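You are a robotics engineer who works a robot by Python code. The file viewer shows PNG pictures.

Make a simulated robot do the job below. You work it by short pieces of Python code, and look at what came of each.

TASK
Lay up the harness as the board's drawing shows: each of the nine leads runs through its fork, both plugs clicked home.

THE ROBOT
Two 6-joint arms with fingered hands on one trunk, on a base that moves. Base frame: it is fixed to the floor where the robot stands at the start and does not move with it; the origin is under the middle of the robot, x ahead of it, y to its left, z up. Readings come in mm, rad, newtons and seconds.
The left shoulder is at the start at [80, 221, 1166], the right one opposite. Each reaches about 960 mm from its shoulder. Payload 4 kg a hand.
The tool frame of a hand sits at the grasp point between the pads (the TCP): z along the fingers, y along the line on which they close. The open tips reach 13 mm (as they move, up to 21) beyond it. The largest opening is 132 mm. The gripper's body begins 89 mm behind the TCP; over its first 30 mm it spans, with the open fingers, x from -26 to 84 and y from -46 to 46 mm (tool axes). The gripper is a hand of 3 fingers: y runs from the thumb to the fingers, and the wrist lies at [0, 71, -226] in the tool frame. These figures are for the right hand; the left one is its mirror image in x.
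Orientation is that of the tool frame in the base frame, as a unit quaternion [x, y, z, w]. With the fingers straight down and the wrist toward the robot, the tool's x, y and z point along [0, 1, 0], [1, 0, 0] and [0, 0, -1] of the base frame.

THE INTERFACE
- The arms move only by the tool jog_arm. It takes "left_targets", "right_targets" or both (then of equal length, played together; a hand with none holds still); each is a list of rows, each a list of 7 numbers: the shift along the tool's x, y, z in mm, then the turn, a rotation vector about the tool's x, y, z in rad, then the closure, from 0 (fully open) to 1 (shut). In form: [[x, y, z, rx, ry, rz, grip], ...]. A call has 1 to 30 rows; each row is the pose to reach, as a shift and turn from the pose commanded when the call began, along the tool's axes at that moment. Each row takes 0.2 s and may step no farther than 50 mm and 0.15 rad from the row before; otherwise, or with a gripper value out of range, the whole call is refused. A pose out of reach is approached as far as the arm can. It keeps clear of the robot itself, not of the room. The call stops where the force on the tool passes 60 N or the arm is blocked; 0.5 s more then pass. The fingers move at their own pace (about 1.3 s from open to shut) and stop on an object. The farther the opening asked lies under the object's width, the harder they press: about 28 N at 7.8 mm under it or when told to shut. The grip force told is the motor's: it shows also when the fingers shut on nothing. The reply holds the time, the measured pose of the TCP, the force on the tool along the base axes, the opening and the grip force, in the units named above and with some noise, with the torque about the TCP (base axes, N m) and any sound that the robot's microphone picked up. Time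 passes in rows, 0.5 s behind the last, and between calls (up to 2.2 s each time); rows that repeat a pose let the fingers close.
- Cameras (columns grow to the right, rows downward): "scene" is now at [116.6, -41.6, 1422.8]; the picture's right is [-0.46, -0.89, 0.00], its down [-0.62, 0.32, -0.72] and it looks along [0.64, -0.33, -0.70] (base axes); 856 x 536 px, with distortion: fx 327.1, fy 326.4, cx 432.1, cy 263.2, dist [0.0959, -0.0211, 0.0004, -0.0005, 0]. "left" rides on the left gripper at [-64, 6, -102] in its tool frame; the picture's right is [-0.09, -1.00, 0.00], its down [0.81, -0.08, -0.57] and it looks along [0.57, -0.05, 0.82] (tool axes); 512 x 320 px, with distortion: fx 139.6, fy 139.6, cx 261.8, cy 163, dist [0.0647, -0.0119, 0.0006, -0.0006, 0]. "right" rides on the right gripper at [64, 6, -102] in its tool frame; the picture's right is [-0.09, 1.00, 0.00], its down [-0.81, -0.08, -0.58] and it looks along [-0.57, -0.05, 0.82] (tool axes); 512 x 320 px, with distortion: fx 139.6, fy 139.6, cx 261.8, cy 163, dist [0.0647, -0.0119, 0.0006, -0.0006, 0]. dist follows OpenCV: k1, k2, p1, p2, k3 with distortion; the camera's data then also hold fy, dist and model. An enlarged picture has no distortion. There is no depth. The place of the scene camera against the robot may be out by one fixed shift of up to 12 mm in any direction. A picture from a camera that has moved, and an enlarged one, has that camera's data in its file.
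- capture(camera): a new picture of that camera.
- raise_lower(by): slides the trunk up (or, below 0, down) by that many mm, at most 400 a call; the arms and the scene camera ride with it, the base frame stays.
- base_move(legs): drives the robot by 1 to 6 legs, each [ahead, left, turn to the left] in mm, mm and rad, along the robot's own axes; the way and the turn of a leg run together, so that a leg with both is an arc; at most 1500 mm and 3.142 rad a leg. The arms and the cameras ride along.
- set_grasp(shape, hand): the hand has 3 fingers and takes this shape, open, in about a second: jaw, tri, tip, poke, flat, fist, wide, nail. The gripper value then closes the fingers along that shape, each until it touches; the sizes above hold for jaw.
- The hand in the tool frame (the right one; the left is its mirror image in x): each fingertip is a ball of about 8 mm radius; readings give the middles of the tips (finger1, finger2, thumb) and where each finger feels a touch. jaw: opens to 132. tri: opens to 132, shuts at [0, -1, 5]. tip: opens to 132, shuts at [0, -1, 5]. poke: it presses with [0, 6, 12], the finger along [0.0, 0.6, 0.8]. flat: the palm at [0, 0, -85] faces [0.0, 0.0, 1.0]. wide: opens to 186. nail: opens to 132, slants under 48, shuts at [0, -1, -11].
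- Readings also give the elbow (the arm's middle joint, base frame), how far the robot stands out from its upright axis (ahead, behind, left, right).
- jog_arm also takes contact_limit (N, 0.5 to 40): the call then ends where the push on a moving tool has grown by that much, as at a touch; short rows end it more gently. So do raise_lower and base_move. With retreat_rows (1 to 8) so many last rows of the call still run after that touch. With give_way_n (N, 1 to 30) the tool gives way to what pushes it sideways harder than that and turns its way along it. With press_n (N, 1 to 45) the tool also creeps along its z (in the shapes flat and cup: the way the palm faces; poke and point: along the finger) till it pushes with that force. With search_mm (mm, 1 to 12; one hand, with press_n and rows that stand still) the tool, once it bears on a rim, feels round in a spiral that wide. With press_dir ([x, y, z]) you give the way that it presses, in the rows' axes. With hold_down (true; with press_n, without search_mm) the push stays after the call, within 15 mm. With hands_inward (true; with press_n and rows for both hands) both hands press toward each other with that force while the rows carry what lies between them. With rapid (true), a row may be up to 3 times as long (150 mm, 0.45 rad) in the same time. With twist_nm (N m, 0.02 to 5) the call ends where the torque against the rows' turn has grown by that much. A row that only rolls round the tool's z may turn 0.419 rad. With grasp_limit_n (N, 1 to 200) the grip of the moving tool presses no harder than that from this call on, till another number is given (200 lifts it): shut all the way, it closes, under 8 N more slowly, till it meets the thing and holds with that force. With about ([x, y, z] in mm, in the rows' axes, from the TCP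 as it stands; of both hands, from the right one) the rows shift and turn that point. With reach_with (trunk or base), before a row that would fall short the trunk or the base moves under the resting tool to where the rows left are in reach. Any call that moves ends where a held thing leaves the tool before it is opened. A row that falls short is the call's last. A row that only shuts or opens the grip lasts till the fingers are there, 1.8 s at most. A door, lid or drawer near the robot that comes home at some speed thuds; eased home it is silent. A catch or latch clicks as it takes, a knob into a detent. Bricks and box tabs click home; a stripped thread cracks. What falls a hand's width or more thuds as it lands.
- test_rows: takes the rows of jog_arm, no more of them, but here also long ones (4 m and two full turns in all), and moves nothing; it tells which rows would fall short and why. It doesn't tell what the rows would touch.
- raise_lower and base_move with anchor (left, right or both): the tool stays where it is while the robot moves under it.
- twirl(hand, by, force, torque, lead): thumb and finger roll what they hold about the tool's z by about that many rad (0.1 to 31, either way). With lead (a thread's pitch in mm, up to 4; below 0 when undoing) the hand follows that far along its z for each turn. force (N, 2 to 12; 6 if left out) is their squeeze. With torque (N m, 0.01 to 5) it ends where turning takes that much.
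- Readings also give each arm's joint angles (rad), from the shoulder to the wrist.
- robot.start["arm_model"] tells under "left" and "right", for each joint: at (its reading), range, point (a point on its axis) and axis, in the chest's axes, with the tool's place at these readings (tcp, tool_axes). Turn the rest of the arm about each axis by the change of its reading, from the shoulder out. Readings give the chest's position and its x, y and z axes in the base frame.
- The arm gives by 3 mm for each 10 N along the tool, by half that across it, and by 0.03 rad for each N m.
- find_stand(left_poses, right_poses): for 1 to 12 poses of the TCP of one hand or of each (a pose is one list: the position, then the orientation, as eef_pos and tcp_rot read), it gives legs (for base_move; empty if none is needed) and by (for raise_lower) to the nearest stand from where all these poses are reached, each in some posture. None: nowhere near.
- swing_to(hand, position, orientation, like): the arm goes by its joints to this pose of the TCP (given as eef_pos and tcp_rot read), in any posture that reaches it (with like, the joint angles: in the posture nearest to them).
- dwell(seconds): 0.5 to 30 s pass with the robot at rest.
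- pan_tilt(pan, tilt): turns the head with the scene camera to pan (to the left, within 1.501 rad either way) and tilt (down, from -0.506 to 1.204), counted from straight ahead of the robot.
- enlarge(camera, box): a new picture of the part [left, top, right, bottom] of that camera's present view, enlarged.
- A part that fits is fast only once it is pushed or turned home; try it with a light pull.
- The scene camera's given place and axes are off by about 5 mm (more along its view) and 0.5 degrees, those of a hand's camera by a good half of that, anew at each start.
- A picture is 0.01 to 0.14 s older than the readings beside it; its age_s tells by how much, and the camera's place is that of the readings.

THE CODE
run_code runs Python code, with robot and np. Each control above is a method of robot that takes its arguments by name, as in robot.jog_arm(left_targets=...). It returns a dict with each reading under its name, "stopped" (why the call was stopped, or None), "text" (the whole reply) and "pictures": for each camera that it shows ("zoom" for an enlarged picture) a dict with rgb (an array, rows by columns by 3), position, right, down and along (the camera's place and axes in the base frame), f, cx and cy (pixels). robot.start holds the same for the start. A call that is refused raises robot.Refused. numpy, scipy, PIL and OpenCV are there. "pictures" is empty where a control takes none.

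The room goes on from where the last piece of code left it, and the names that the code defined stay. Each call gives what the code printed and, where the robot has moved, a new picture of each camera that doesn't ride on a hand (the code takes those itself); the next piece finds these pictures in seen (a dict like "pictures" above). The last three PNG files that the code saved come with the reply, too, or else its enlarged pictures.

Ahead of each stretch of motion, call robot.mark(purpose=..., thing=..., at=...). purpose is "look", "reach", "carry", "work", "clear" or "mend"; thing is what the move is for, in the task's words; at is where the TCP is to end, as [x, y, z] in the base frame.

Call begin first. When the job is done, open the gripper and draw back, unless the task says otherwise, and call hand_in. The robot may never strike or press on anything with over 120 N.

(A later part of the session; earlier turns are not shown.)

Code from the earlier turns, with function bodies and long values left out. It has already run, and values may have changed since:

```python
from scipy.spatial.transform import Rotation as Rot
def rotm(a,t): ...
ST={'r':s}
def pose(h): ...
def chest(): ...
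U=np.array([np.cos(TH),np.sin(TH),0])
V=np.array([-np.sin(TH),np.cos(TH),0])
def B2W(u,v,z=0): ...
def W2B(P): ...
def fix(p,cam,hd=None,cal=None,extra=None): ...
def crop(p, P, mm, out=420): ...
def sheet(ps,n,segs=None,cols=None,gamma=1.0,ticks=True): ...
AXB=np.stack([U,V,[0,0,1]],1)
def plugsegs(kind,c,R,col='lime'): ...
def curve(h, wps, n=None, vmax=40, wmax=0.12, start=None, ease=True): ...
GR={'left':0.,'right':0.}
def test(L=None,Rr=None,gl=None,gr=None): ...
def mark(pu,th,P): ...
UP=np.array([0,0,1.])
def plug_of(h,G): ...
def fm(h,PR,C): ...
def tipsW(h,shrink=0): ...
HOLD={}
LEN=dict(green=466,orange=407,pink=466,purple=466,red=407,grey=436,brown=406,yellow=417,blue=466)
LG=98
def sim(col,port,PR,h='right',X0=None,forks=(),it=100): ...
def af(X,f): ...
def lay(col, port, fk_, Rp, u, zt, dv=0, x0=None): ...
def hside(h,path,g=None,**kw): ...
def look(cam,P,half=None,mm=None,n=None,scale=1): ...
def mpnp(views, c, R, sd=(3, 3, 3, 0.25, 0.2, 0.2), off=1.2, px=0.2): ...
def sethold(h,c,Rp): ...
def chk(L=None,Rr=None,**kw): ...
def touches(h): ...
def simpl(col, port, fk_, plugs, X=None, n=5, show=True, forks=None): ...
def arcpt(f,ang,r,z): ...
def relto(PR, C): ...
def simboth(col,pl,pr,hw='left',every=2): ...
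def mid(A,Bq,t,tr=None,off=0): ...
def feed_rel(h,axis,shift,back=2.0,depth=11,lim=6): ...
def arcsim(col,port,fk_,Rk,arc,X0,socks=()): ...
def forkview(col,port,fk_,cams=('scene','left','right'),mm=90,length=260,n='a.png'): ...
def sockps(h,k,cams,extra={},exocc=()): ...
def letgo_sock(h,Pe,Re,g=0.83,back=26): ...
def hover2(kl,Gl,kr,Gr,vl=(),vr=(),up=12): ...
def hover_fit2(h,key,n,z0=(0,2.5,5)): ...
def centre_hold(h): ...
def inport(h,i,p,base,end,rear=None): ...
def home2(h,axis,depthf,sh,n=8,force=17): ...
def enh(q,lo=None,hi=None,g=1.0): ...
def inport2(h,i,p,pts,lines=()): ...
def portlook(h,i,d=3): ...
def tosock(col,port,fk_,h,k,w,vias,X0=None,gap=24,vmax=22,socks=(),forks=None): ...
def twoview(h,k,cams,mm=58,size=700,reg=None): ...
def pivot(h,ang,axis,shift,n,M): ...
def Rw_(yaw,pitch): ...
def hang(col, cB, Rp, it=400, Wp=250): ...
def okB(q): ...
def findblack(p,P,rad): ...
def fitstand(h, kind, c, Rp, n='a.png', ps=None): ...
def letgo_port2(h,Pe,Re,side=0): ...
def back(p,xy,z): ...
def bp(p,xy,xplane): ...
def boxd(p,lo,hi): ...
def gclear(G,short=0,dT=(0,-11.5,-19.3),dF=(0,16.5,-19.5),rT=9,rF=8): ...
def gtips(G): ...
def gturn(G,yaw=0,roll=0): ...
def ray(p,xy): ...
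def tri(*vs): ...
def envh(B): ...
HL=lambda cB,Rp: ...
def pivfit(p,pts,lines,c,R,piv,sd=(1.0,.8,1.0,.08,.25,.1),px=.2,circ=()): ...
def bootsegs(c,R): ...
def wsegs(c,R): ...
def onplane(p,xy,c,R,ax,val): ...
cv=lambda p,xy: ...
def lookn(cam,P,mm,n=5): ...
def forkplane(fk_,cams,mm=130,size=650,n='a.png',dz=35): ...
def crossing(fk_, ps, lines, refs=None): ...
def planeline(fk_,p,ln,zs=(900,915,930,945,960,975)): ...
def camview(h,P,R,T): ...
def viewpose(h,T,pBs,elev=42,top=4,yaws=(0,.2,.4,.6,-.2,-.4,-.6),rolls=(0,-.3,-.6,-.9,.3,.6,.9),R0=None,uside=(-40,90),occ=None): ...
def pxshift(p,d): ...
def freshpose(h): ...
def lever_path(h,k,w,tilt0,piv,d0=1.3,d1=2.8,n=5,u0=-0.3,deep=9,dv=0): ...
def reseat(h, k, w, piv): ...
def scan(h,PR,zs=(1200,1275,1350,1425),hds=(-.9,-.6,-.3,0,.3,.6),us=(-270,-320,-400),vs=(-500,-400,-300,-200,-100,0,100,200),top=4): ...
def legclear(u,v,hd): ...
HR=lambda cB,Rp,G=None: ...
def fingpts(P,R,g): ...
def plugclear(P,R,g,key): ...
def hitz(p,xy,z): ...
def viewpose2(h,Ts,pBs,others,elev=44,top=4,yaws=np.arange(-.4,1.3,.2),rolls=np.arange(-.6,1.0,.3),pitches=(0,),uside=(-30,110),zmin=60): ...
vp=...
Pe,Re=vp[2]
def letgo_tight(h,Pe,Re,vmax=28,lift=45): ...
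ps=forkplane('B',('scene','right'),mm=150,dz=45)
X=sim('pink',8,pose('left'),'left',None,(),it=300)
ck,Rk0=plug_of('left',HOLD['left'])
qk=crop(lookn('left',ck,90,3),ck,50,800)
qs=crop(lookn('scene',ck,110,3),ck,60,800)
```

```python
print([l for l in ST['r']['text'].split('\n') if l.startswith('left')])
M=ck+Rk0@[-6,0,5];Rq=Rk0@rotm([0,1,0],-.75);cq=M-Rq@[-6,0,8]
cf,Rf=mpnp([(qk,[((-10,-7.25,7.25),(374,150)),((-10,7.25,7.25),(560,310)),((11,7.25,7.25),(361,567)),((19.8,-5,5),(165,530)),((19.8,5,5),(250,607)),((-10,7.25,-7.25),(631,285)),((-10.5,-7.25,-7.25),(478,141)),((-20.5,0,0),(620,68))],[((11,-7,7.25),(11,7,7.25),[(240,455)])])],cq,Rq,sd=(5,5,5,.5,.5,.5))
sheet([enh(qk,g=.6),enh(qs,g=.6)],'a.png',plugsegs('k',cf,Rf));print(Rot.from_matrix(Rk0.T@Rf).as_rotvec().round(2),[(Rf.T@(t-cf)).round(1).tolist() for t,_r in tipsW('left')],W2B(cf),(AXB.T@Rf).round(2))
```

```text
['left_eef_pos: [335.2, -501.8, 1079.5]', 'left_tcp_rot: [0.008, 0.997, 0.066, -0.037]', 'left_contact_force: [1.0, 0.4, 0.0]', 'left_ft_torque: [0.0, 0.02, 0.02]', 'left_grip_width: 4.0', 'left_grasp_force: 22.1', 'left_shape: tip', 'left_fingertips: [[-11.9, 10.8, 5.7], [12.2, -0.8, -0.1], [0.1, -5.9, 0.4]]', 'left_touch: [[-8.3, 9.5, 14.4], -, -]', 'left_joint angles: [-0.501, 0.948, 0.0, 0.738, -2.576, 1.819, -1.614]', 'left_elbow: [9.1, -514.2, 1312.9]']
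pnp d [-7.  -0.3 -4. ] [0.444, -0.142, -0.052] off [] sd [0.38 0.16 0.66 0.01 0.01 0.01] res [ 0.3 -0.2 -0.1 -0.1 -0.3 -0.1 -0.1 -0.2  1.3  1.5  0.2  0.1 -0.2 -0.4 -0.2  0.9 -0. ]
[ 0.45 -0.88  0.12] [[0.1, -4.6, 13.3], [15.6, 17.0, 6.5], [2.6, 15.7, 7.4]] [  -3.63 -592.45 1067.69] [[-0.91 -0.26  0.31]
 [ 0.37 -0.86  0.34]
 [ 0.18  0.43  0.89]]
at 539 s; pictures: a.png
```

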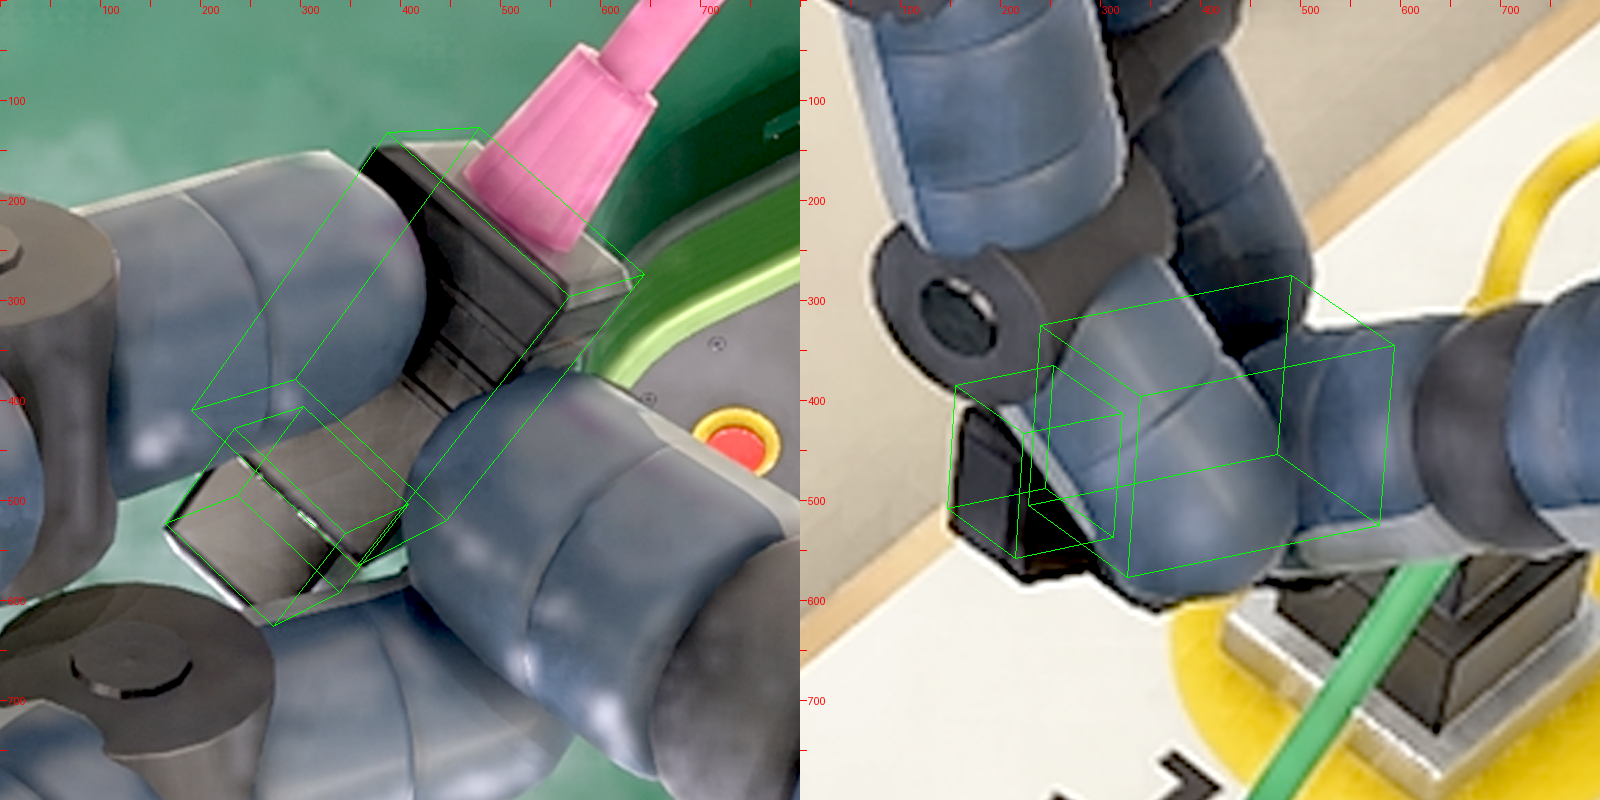

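```python
sethold('left',cf-UP*1.5,Rf);X=sim('pink',8,pose('left'),'left',None,(),it=300);print('model now',af(X,'B'))
c0=W2B(plug_of('left',HOLD['left'])[0]);Ry=lambda yw,pt=0:rotm([0,0,1],yw)@rotm(np.cross(Rf[:,0],UP)/np.linalg.norm(np.cross(Rf[:,0],UP)),-pt)@Rf
for u,zt in((0,930),(8,915),(12,905)):
    a_=lay('pink',8,'B',Rf,u,zt,dv=1);j=np.argmin(np.abs(a_[3][:,0]-125));print(W2B(a_[0]).round(),a_[1:3],a_[3][j].round())
seq2=[(c0,Rf),((4,-580,1040),Rf),((4,-590,1022),Rf),((-22,-645,1020),Ry(.12)),((-45,-705,1010),Ry(.25)),((-66,-738,950),Ry(.3,.15)),((-72,-742,895),Ry(.3,.3))]
for p0_,p1_ in zip(seq2,seq2[1:]):
    X=simpl('pink',8,'B',[p0_,p1_],X,n=14,show=False);j=np.argmin(np.abs(X[:,0]-85));ten=(np.linalg.norm(np.diff(X,axis=0),axis=1).mean()-(LEN['pink']+2)/36)*3000
    print(np.round(p1_[0]),af(X,'B'),'at u=85',X[j].round(),'ten',round(ten),fm('left',HL(*p1_),chest()))
print(X[::3].round().astype(int).tolist())
```

```text
tips [[0.4, -3.9, 14.6], [15.9, 17.6, 7.8], [2.8, 16.4, 8.8]]
model now (-9.0, 924.4, 43.0)
[   0. -575. 1060.] ((1.1, 930.6, 45.0), 779) [ 126. -676.  985.]
[   8. -571. 1043.] ((1.0, 915.0, 47.0), 498) [ 123. -663.  972.]
[  12. -569. 1031.] ((1.0, 905.3, 48.0), 399) [ 125. -660.  959.]
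[   4 -580 1040] (0.1, 908.6, 47.0) at u=85 [  88. -635.  993.] ten 404 0.16 [-0.5, 1.0, 0.5, -2.6, 1.7, -1.7]
[   4 -590 1022] (-7.6, 888.7, 46.0) at u=85 [  88. -642.  972.] ten 248 0.09 [-0.5, 1.1, 0.4, -2.6, 1.6, -1.7]
[ -22 -645 1020] (-8.2, 875.6, 41.0) at u=85 [  85. -688.  949.] ten 158 0.28 [-0.6, 0.8, 0.9, -2.6, 1.7, -1.5]
[ -45 -705 1010] (-8.7, 873.1, 37.0) at u=85 [  88. -725.  921.] ten 36 0.29 [-0.7, 0.6, 1.1, -2.6, 1.7, -1.2]
[ -66 -738  950] (-8.0, 873.4, 43.0) at u=85 [  83. -729.  889.] ten -132 0.31 [-0.7, 0.4, 1.3, -2.6, 1.5, -1.3]
[ -72 -742  895] (-7.3, 873.1, 48.0) at u=85 [  87. -723.  875.] ten -170 0.38 [-0.7, 0.3, 1.3, -2.5, 1.3, -1.4]
[[354, -874, 903], [317, -866, 897], [285, -848, 886], [258, -822, 877], [233, -792, 873], [206, -764, 873], [174, -741, 873], [139, -727, 873], [100, -722, 874], [62, -726, 879], [25, -734, 887], [-13, -741, 895], [-51, -744, 898]]
at 539 s; pictures: none, as the robot has not moved
```

```python
for seq2 in ([(c0,Rf),((5,-583,1040),Rf),((9,-587,1026),Rf),((-16,-630,1036),Ry(.1)),((-38,-685,1040),Ry(.22)),((-56,-745,1032),Ry(.35)),((-72,-790,1000),Ry(.45)),((-82,-770,930),Ry(.4,.15)),((-80,-750,893),Ry(.35,.3))],):
  X=sim('pink',8,pose('left'),'left',None,(),it=300)
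  for p0_,p1_ in zip(seq2,seq2[1:]):
    X=simpl('pink',8,'B',[p0_,p1_],X,n=14,show=False);j=np.argmin(np.abs(X[:,0]-85));j2=np.argmin(np.abs(X[:,0]-125));ten=(np.linalg.norm(np.diff(X,axis=0),axis=1).mean()-(LEN['pink']+2)/36)*3000
    print(np.round(p1_[0]),af(X,'B'),X[j2].round(),X[j].round(),'ten',round(ten),fm('left',HL(*p1_),chest()))
print(X[::3].round().astype(int).tolist())
Pm=B2W(100,-700,920);sheet([crop(look('scene',Pm,mm=330),Pm,200,650),crop(look('right',Pm,mm=330),Pm,200,650)],'a.png')
```

```text
[   5 -583 1040] (-1.8, 904.6, 46.0) [ 128. -677.  957.] [  89. -638.  992.] ten 369 0.16 [-0.5, 1.0, 0.5, -2.6, 1.7, -1.7]
[   9 -587 1026] (-7.5, 889.7, 47.0) [ 122. -671.  945.] [  84. -633.  983.] ten 245 -9.00
[ -16 -630 1036] (-8.2, 888.2, 42.0) [ 124. -704.  935.] [  81. -674.  975.] ten 204 0.25 [-0.5, 0.8, 0.9, -2.6, 1.8, -1.5]
[ -38 -685 1040] (-8.7, 884.8, 36.0) [ 122. -730.  927.] [  83. -716.  959.] ten 170 0.25 [-0.6, 0.7, 1.1, -2.6, 1.8, -1.2]
[ -56 -745 1032] (-9.1, 881.6, 30.0) [ 123. -755.  915.] [  80. -750.  944.] ten 164 0.27 [-0.7, 0.6, 1.3, -2.6, 1.7, -1.0]
[ -72 -790 1000] (-9.5, 875.9, 24.0) [ 129. -771.  893.] [  82. -774.  916.] ten 193 0.23 [-0.8, 0.5, 1.3, -2.6, 1.6, -0.9]
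[ -82 -770  930] (-8.7, 873.6, 36.0) [ 123. -750.  874.] [  85. -750.  879.] ten -73 0.27 [-0.8, 0.4, 1.4, -2.6, 1.4, -1.1]
[ -80 -750  893] (-8.0, 873.3, 44.0) [ 119. -733.  873.] [  80. -732.  875.] ten -135 0.35 [-0.7, 0.3, 1.3, -2.5, 1.2, -1.4]
[[354, -874, 903], [318, -865, 897], [286, -846, 886], [259, -819, 878], [232, -791, 874], [202, -766, 873], [169, -747, 873], [132, -735, 873], [93, -732, 874], [55, -735, 878], [17, -741, 886], [-21, -748, 893], [-59, -751, 896]]
at 539 s; pictures: a.png
```

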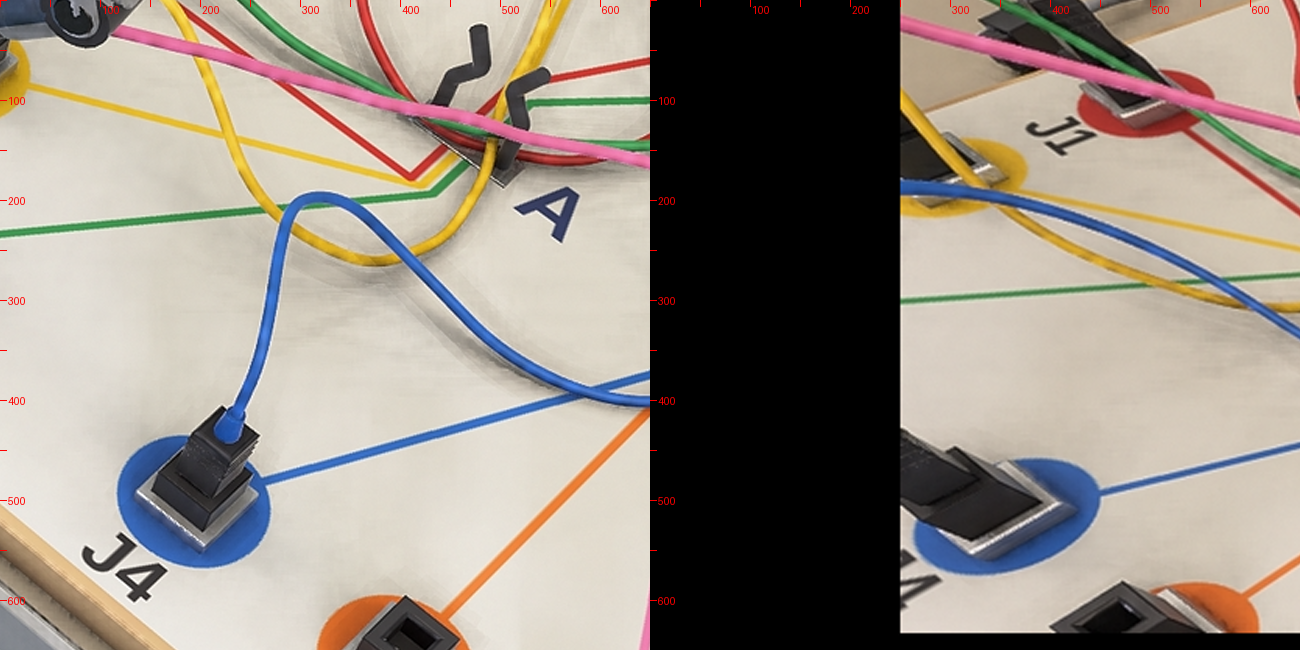

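```python
seq2=[((3,-584,1042),Rf),((-3,-600,1031),Ry(.03)),((-17,-634,1040),Ry(.1)),((-38,-686,1042),Ry(.22)),((-56,-745,1032),Ry(.35)),((-74,-788,992),Ry(.42)),((-82,-768,930),Ry(.38,.15)),((-80,-756,893),Ry(.35,.35))]
path=curve('left',[HL(*s) for s in seq2],vmax=22);print(len(path),[W2B(p_[0]).round().astype(int).tolist() for p_ in path[:8]])
if chk(path,None) and test(path,None,1,None):
    mark('work','pink lead into fork B',path[-1][0]);r=hside('left',path,1);print(ST['r']['left_fingertips'],r['stopped'])
    ps=forkplane('B',('scene','right'),mm=130,dz=30);sheet([look('scene',B2W(60,-760,890),mm=620)],'b.png')
```

```text
19 [[-4, -590, 1071], [-2, -588, 1060], [-5, -597, 1050], [-11, -612, 1049], [-18, -630, 1055], [-25, -649, 1057], [-34, -671, 1058], [-42, -693, 1058]]
left 19 rows; joint margin 0.22@1 jump 0.14 clear tips 165@2 fingers 198 body 248 cam 210 arm 1083 q_end [-0.71  0.23  0.    1.38 -2.5   1.17 -1.38]
arm-arm 216@12
left plug clearance min 157@2 end 884
test: every row is in reach
t 543.4 stopped  ['left_touch: [[-7.5, 10.1, 15.7], -, -]']
  left [ -89.7 -761.7  907.6] F(uvz) [ 0.5 -0.  -0.6] w 4.0 g 21.9 miss [-1.3 -0.1  0.1] 0.005
[[-11.9, 10.8, 5.7], [12.2, -0.8, -0.1], [0.4, -5.4, 0.8]] None
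at 543 s; pictures: scene, a.png, b.png
```

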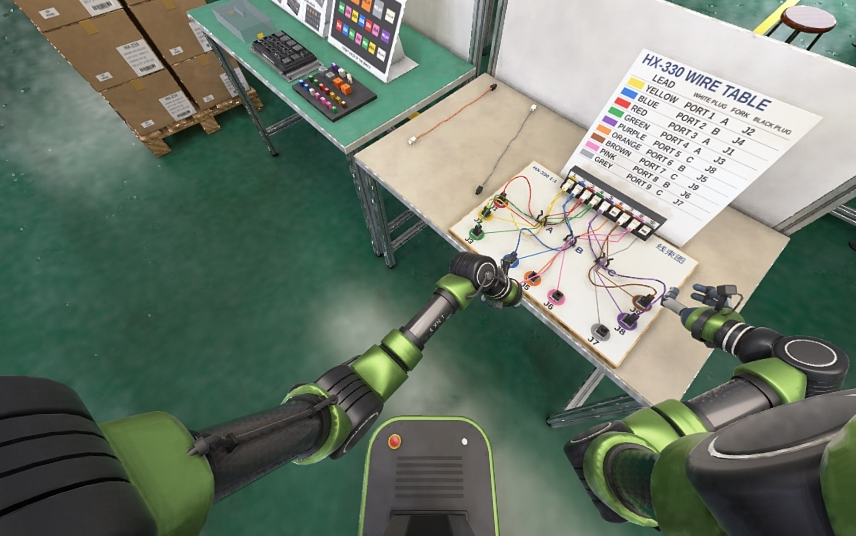

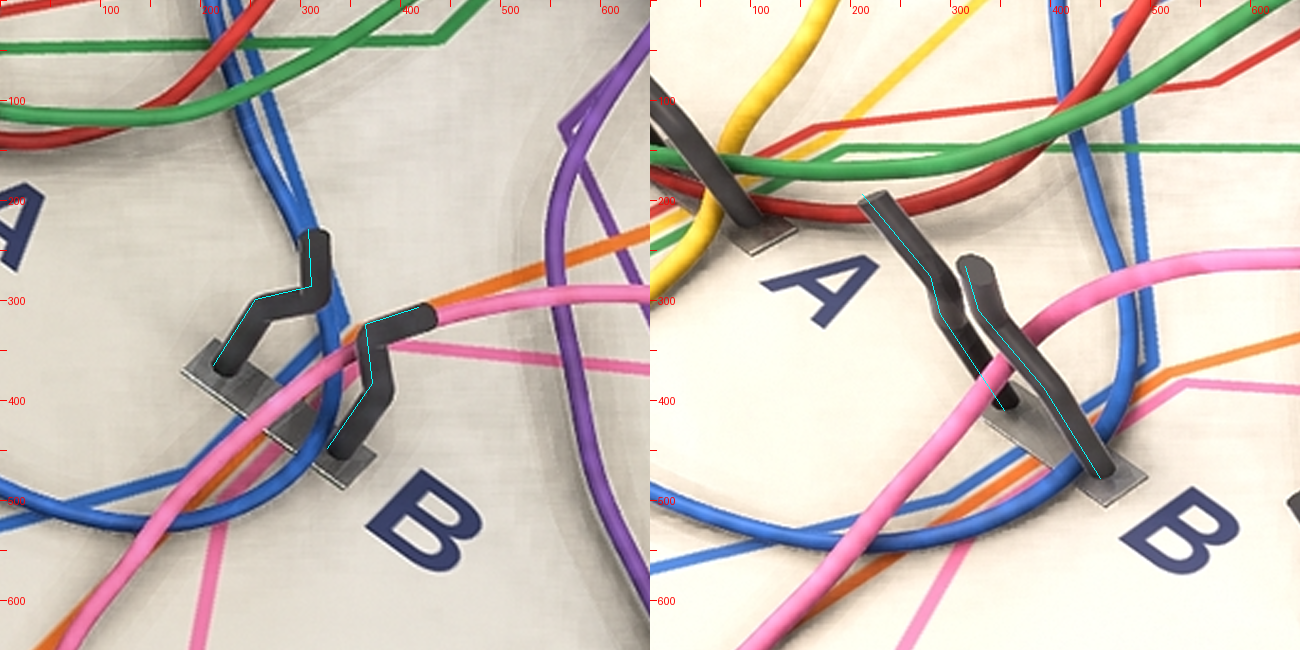

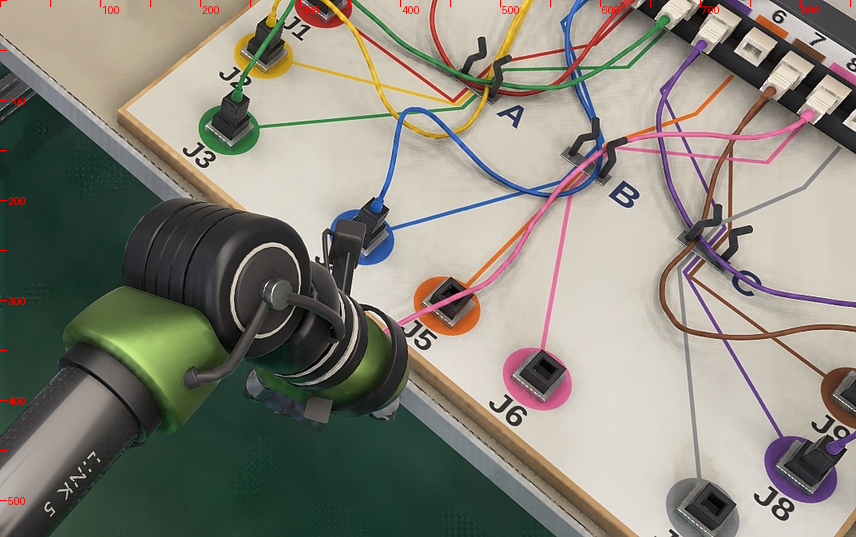

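```python
from scipy.optimize import minimize
def hang_edge(L=298,Wp=250,N=40):
    h=L/N
    def shape(th): return 227-np.cumsum(np.cos(th))*h,885+np.cumsum(np.sin(th))*h
    def E(th):
        u,z=shape(th);pen=np.minimum(np.maximum(873.5-z,0),np.maximum(u+2.2,0))
        return (LG**3/2*np.sum(np.diff(np.r_[-.1,th])**2)/h+z.sum()*h+Wp*(z[-1]+21*np.sin(th[-1]))+300*np.sum(pen**2))/1e4
    th=minimize(E,np.r_[np.zeros(30),np.linspace(0,-.8,N-30)]).x;u,z=shape(th);return np.round([u[-1]-21*np.cos(th[-1]),z[-1]+21*np.sin(th[-1]),th[-1],z.max()],2)
print([hang_edge(Wp=w) for w in(150,250,400)])
ck,Rk0=plug_of('left',HOLD['left']);sheet([crop(look('left',ck,mm=110),ck,70,600),crop(look('left',ck,mm=500),ck,330,600)],'a.png',plugsegs('k',ck,Rk0),gamma=.7);print(W2B(ck),(AXB.T@pose('left')[1]).round(2))
ed=[hitz(fix(robot.capture(camera='scene')['pictures']['scene'],'scene'),xy,B2W(0,0,853)[2]) for xy in((560,340),(620,385))];print([W2B(e).round() for e in ed])
```

```text
[array([-62.55, 806.71,  -0.92, 884.26]), array([-51.41, 797.74,  -1.1 , 884.3 ]), array([-40.71, 791.25,  -1.25, 884.33])]
[ -81.3  -756.18  893.11] [[-0.86 -0.47  0.22]
 [-0.47  0.88  0.07]
 [-0.22 -0.04 -0.97]]
[array([ -30., -946.,  853.]), array([  -17., -1117.,   853.])]
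at 543 s; pictures: a.png
```

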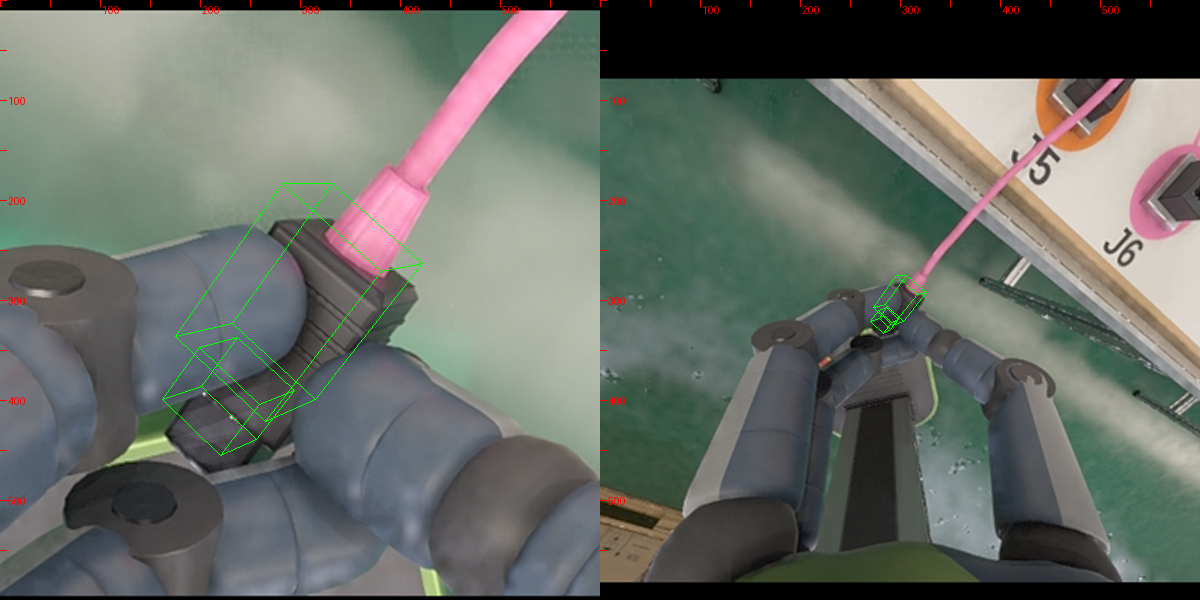

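```python
_envh1=envh
def envh(B):
    h=_envh1(B);return np.where((B[:,0]>-24)&(B[:,0]<=0)&(B[:,1]>-1185),np.maximum(h,853),h)
P,R=pose('left');R2=rotm(V,-.18)@rotm([0,0,1],-.06)@R;print((AXB.T@R2).round(2))
cT=B2W(-60,-768,816);P2=cT+R2@(R.T@(P-ck))
path=curve('left',[((P+P2)/2-U*8,mid((P,R),(P2,R2),.5)[1]),(P2,R2)],vmax=18)
if chk(path,None) and test(path,None,1,None):
    mark('mend','pink black plug',P2);r=hside('left',path+[path[-1]]*2,[1]*len(path)+[.9,.8]);HOLD.pop('left',None)
    sheet([crop(look('left',cT,mm=150),cT,100,700),crop(look('scene',cT,mm=200),cT,130,700)],'a.png',gamma=.7);sheet([look('scene',B2W(60,-760,890),mm=620)],'b.png')
```

```text
[[-0.83 -0.4   0.39]
 [-0.42  0.91  0.05]
 [-0.38 -0.12 -0.92]]
left 5 rows; joint margin 0.39@0 jump 0.10 clear tips 813@4 fingers 845 body 890 cam 928 arm 1007 q_end [-0.73  0.25  0.    1.07 -2.26  0.86 -1.8 ]
arm-arm 252@1
left plug clearance min 805@4 end 805
test: every row is in reach
t 546.2 stopped  ['left_mean force: [0.17, -0.08, -0.02]', 'left_touch: [[-8.0, 27.6, 14.9], [6.5, 21.1, 9.8], -]']
  left [ -67.9 -773.4  828.7] F(uvz) [-0.4 -0.8 -0.6] w 30.3 g 0.1 miss [ 3.3 -0.5 -0. ] 0.002
at 547 s; pictures: scene, a.png, b.png
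```

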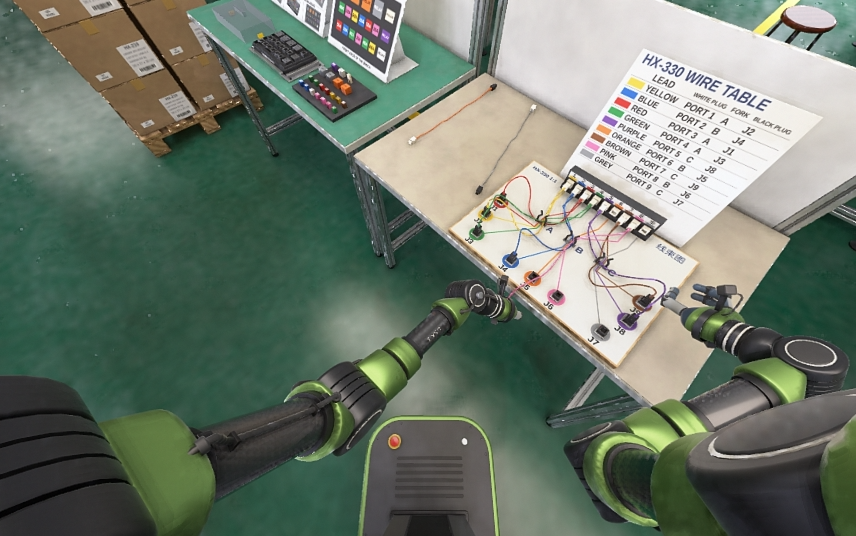

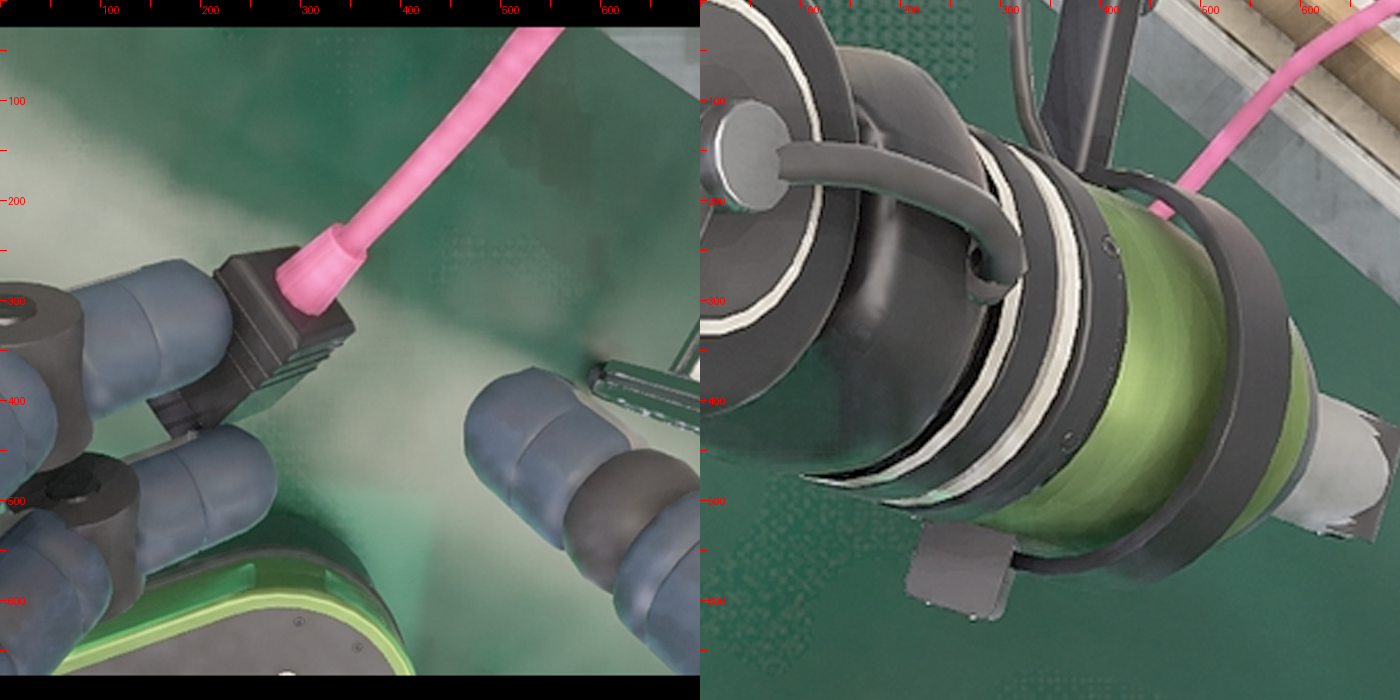

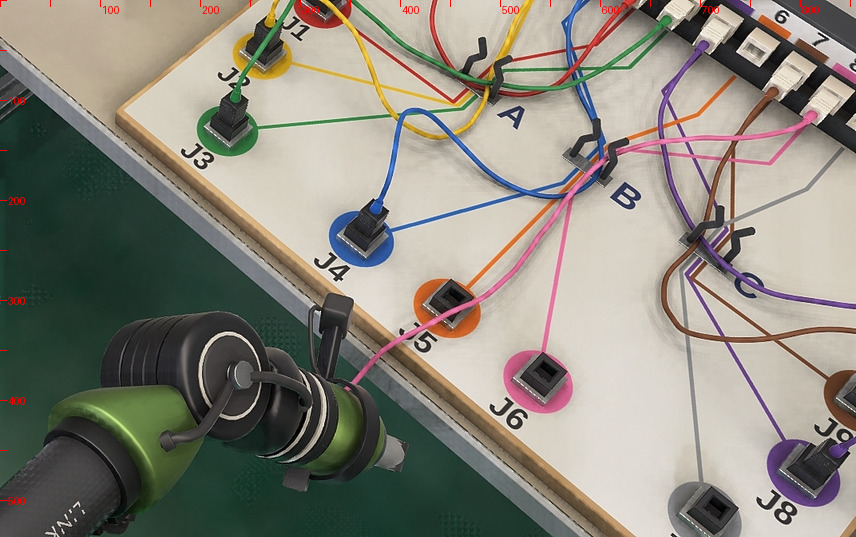

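```python
P,R=pose('left');P2=P-R[:,2]*30+V*14+UP*4
r=hside('left',curve('left',[(P2,R)],vmax=12),.78)
cT=B2W(-66,-750,822);qk=crop(lookn('left',cT,170,2),cT,110,900);sheet([enh(qk,g=.7)],'a.png');sheet([crop(look('scene',cT,mm=300),cT,200,700)],'b.png',gamma=.7)
```

```text
t 547.8 stopped  ['left_touch: [[-8.1, 25.8, 15.2], [5.9, 21.9, 8.2], -]']
  left [ -80.5 -760.3  858.6] F(uvz) [0.8 0.3 1. ] w 29.1 g 0.1 miss [-0.9  0.8 -1.6] 0.002
at 548 s; pictures: scene, a.png, b.png
```

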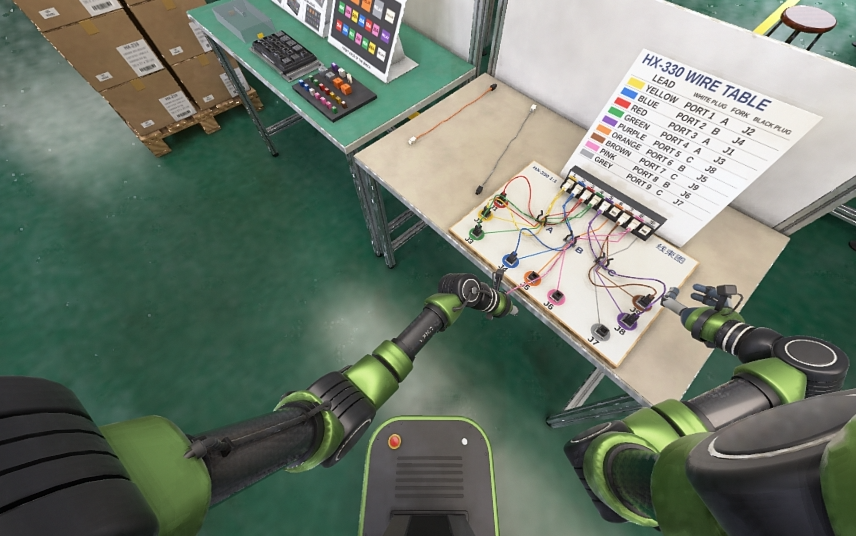

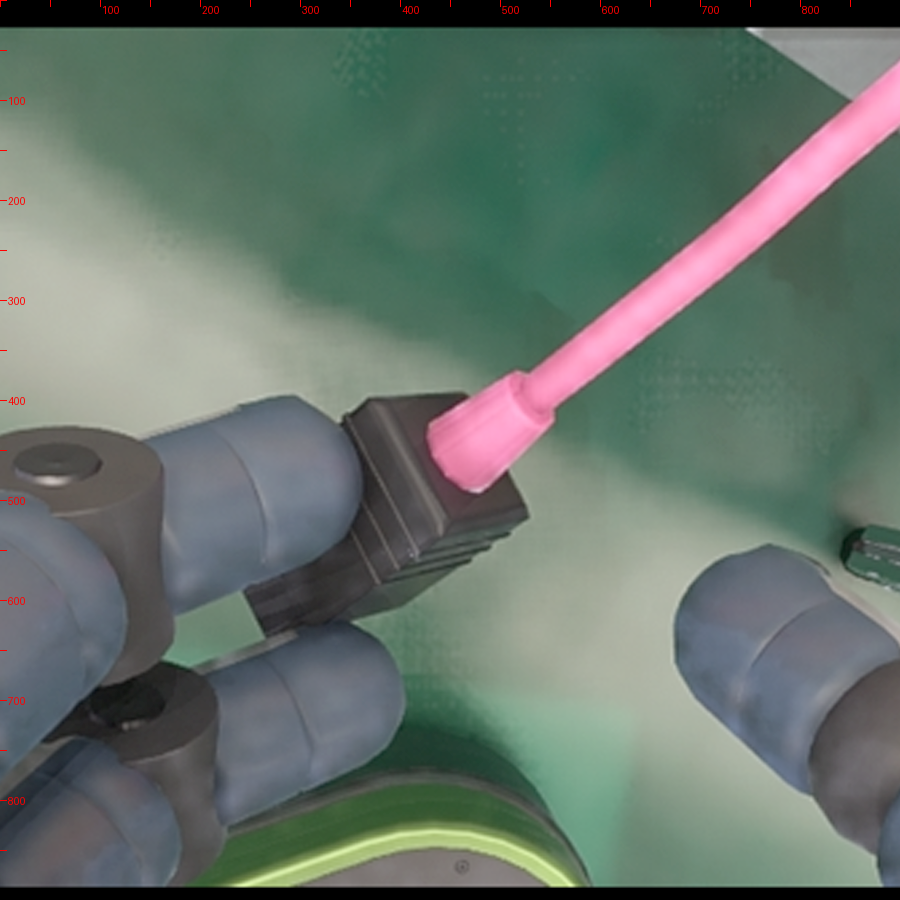

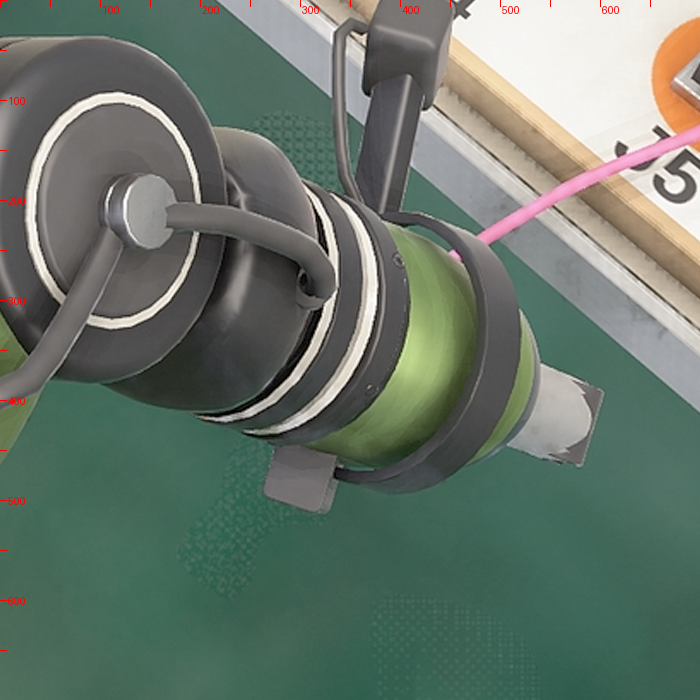

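```python
P,R=pose('left');print(ST['r']['left_fingertips']);Pt=P+R@[-5,24,14]
qk=crop(lookn('left',Pt,70,4),Pt,46,900);sheet([enh(qk,g=.6)],'a.png')
print(camview('right',*pose('right'),Pt))
```

```text
[[-12.2, 24.7, 6.0], [12.1, 20.1, 4.1], [0.0, -22.7, 3.6]]
(array([  128., -1063.,  1131.]), array([-25., 208.]), 36, 482)
at 548 s; pictures: a.png
```

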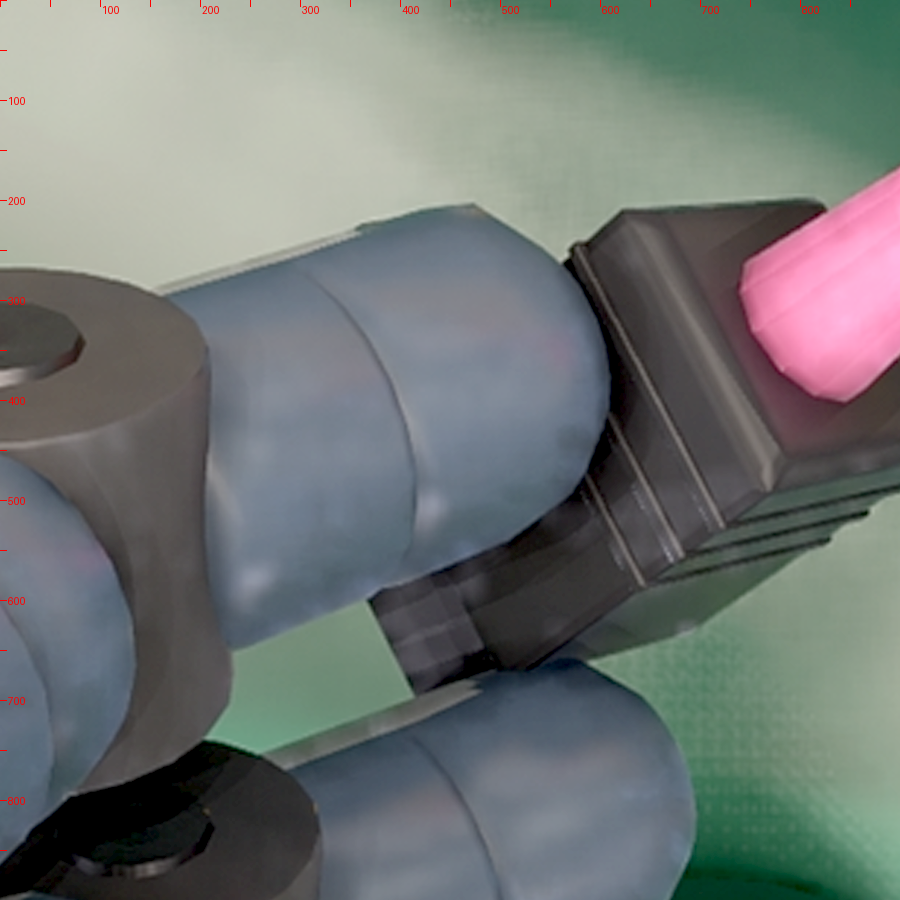

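```python
P,R=pose('left');path=[(P+(-U*4-UP*1.0)*k,R) for k in range(1,9)]
r=hside('left',path,[.72,.66]+[.62]*6,contact_limit=3);print(r['stopped'],ST['r']['left_fingertips'])
cT=B2W(-70,-755,825);qk=crop(lookn('left',cT,220,1),cT,150,900);sheet([enh(qk,g=.7)],'a.png');sheet([look('scene',B2W(60,-760,890),mm=620)],'b.png')
```

```text
t 550.0 stopped  []
  left [-112.1 -761.6  852.6] F(uvz) [0.5 0.5 0.1] w 50.2 g 0.2 miss [ 0.4 -1.3  2. ] 0.002
None [[-11.9, 32.8, 4.5], [11.6, 33.4, 5.4], [-0.1, -34.1, 4.4]]
at 550 s; pictures: scene, a.png, b.png
```

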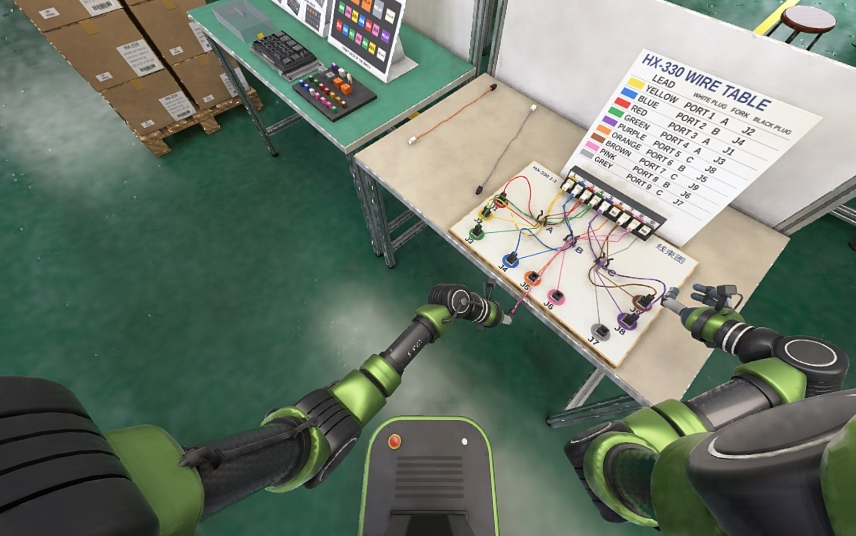

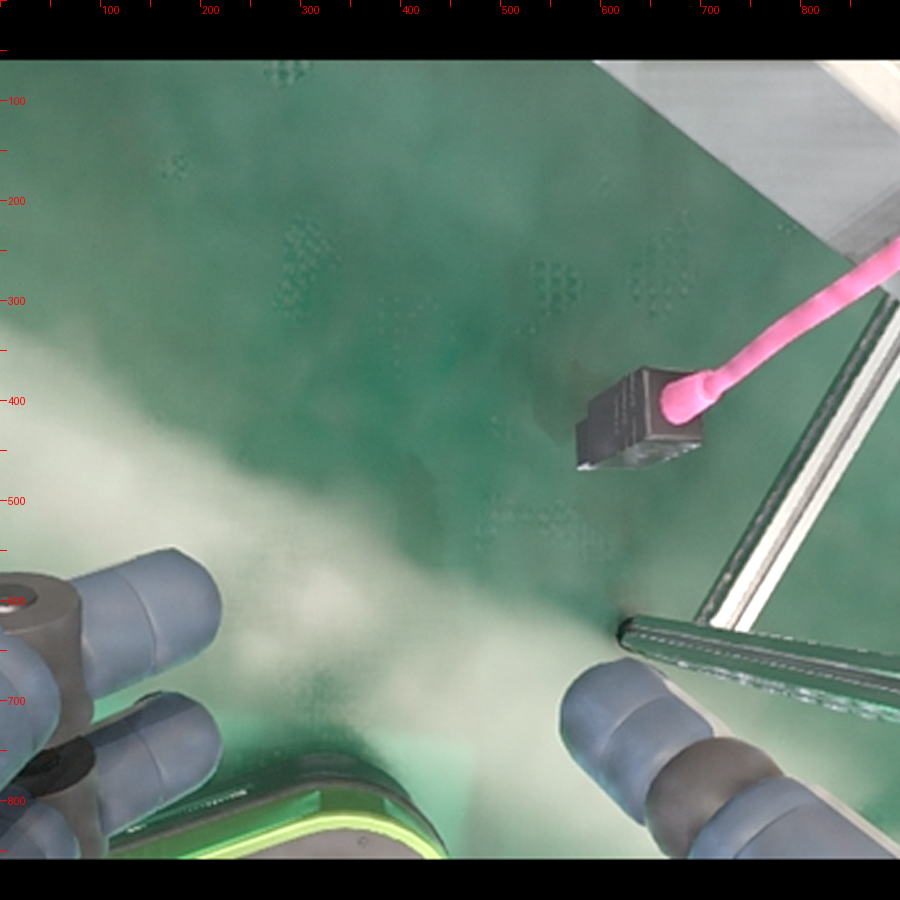

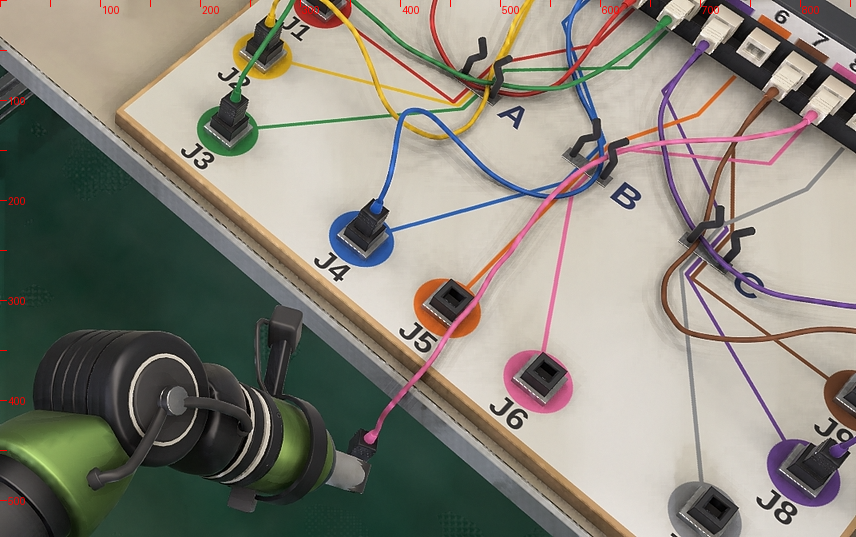

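```python
pS=look('scene',B2W(60,-760,890),mm=620);cT=tri((qk,(645,418)),(pS,(362,447)));print(W2B(cT))
qk=crop(lookn('left',cT,90,3),cT,50,800);qs=crop(lookn('scene',cT,100,3),cT,50,800);sheet([enh(qk,g=.7),enh(qs,g=.6)],'a.png')
```

```text
[ -31.84 -798.12  775.59]
at 550 s; pictures: a.png
```

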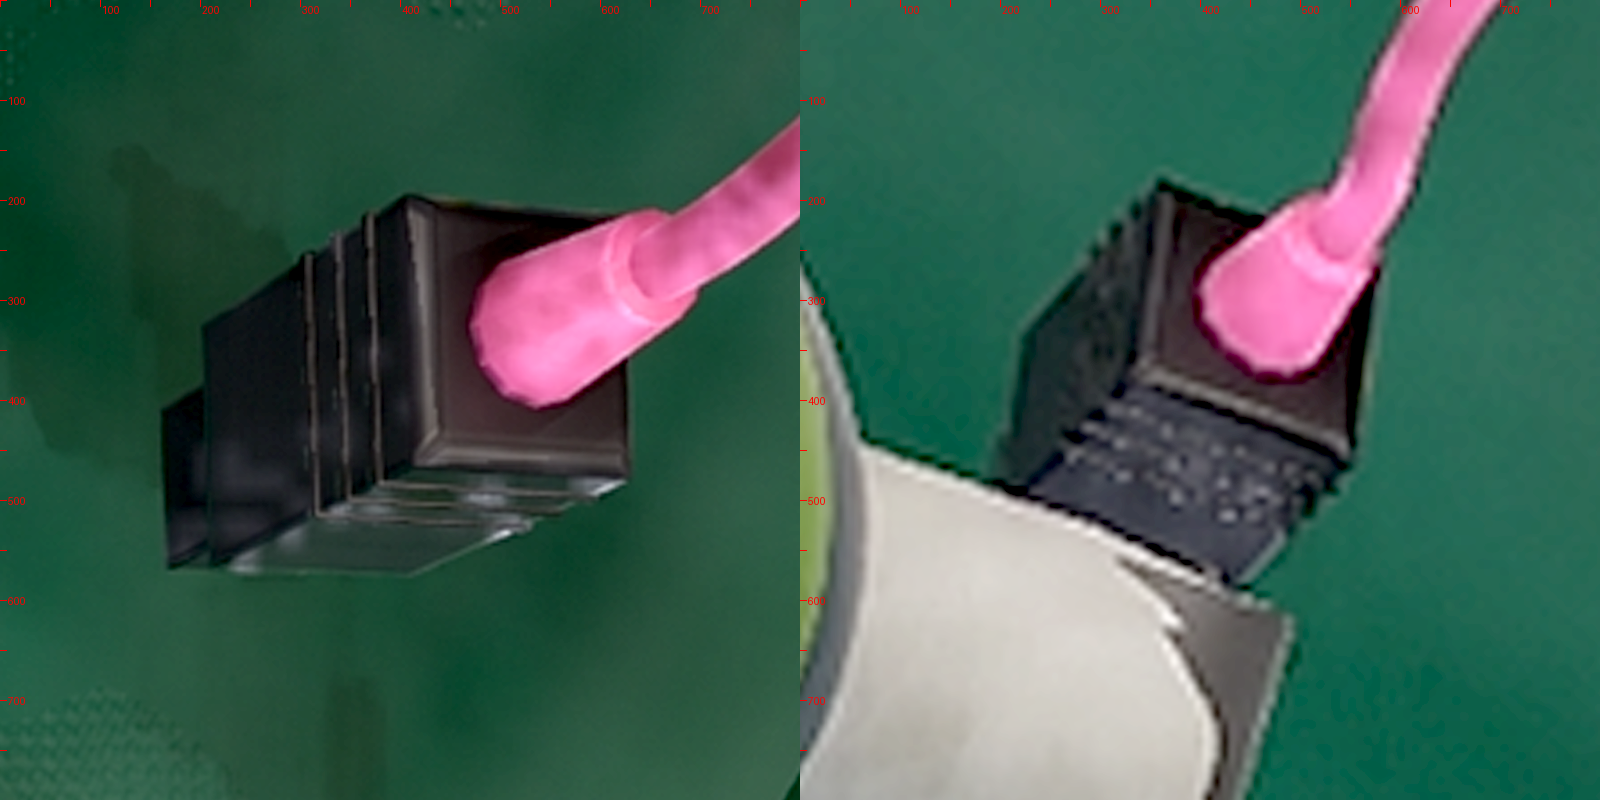

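```python
a_=tri((qk,(405,196)),(qs,(358,178)));b_=tri((qk,(412,466)),(qs,(333,375)));c_=tri((qk,(630,478)),(qs,(553,462)));a2=tri((qk,(203,327)),(qs,(222,338)))
print([W2B(x).round(1) for x in(a_,b_,c_,a2)])
x=(a2-a_)/np.linalg.norm(a2-a_);e1=(b_-a_);e2=(c_-b_);print(AXB.T@x,AXB.T@e1,AXB.T@e2)
# take the face b-c as the top (toward the robot): z from a to b, y from b to c
z=e1-x*(e1@x);z/=np.linalg.norm(z);Rq=np.stack([x,np.cross(z,x),z],1);cq=(a_+c_)/2+x*10
cf,Rf=mpnp([(qk,[((-10,-7.25,-7.25),(405,196)),((-10,-7.25,7.25),(412,466)),((-10,7.25,7.25),(630,478)),((11,-7.25,-7.25),(203,327)),((11,-7.25,7.25),(212,568)),((11,7.25,7.25),(415,573)),((19.8,-5,-5),(162,408)),((19.8,-5,5),(167,569)),((-20.5,0,0),(650,268))],[]),
 (qs,[((-10,-7.25,-7.25),(358,178)),((-10,-7.25,7.25),(333,375)),((-10,7.25,7.25),(553,462)),((-10,7.25,-7.25),(580,262)),((11,-7.25,-7.25),(222,338))],[])],cq,Rq,sd=(8,5,5,.4,.4,.4),off=1.5)
print(W2B(cf),(AXB.T@Rf).round(2));sheet([enh(qk,g=.7),enh(qs,g=.6)],'a.png',plugsegs('k',cf,Rf))
```

```text
[array([ -27.3, -788.2,  787.8]), array([ -40.1, -795.7,  790.6]), array([ -33.5, -808.5,  788.7]), array([ -32.1, -786.9,  766.4])]
[-0.22  0.06 -0.97] [-12.76  -7.51   2.82] [  6.61 -12.82  -1.97]
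pnp d [-5.8 -3.8  1.7] [-0.002, -0.004, -0.009] off [1.1 2.9] sd [1.03 0.7  0.35 0.01 0.   0.01] res [ 0.1  0.1  0.2 -0.1  0.1 -0.2  0.   0.  -0.1 -0.1 -0.3  0.  -0.   0.2  0.  -0.  -0.1  0.1  0.   0.2 -0.2  0.2 -0.1 -0.3 -0.  -0.1  0.3 -0.1]
[ -34.56 -795.61  785.04] [[-0.22  0.48 -0.85]
 [ 0.06 -0.86 -0.5 ]
 [-0.97 -0.16  0.17]]
at 550 s; pictures: a.png
```

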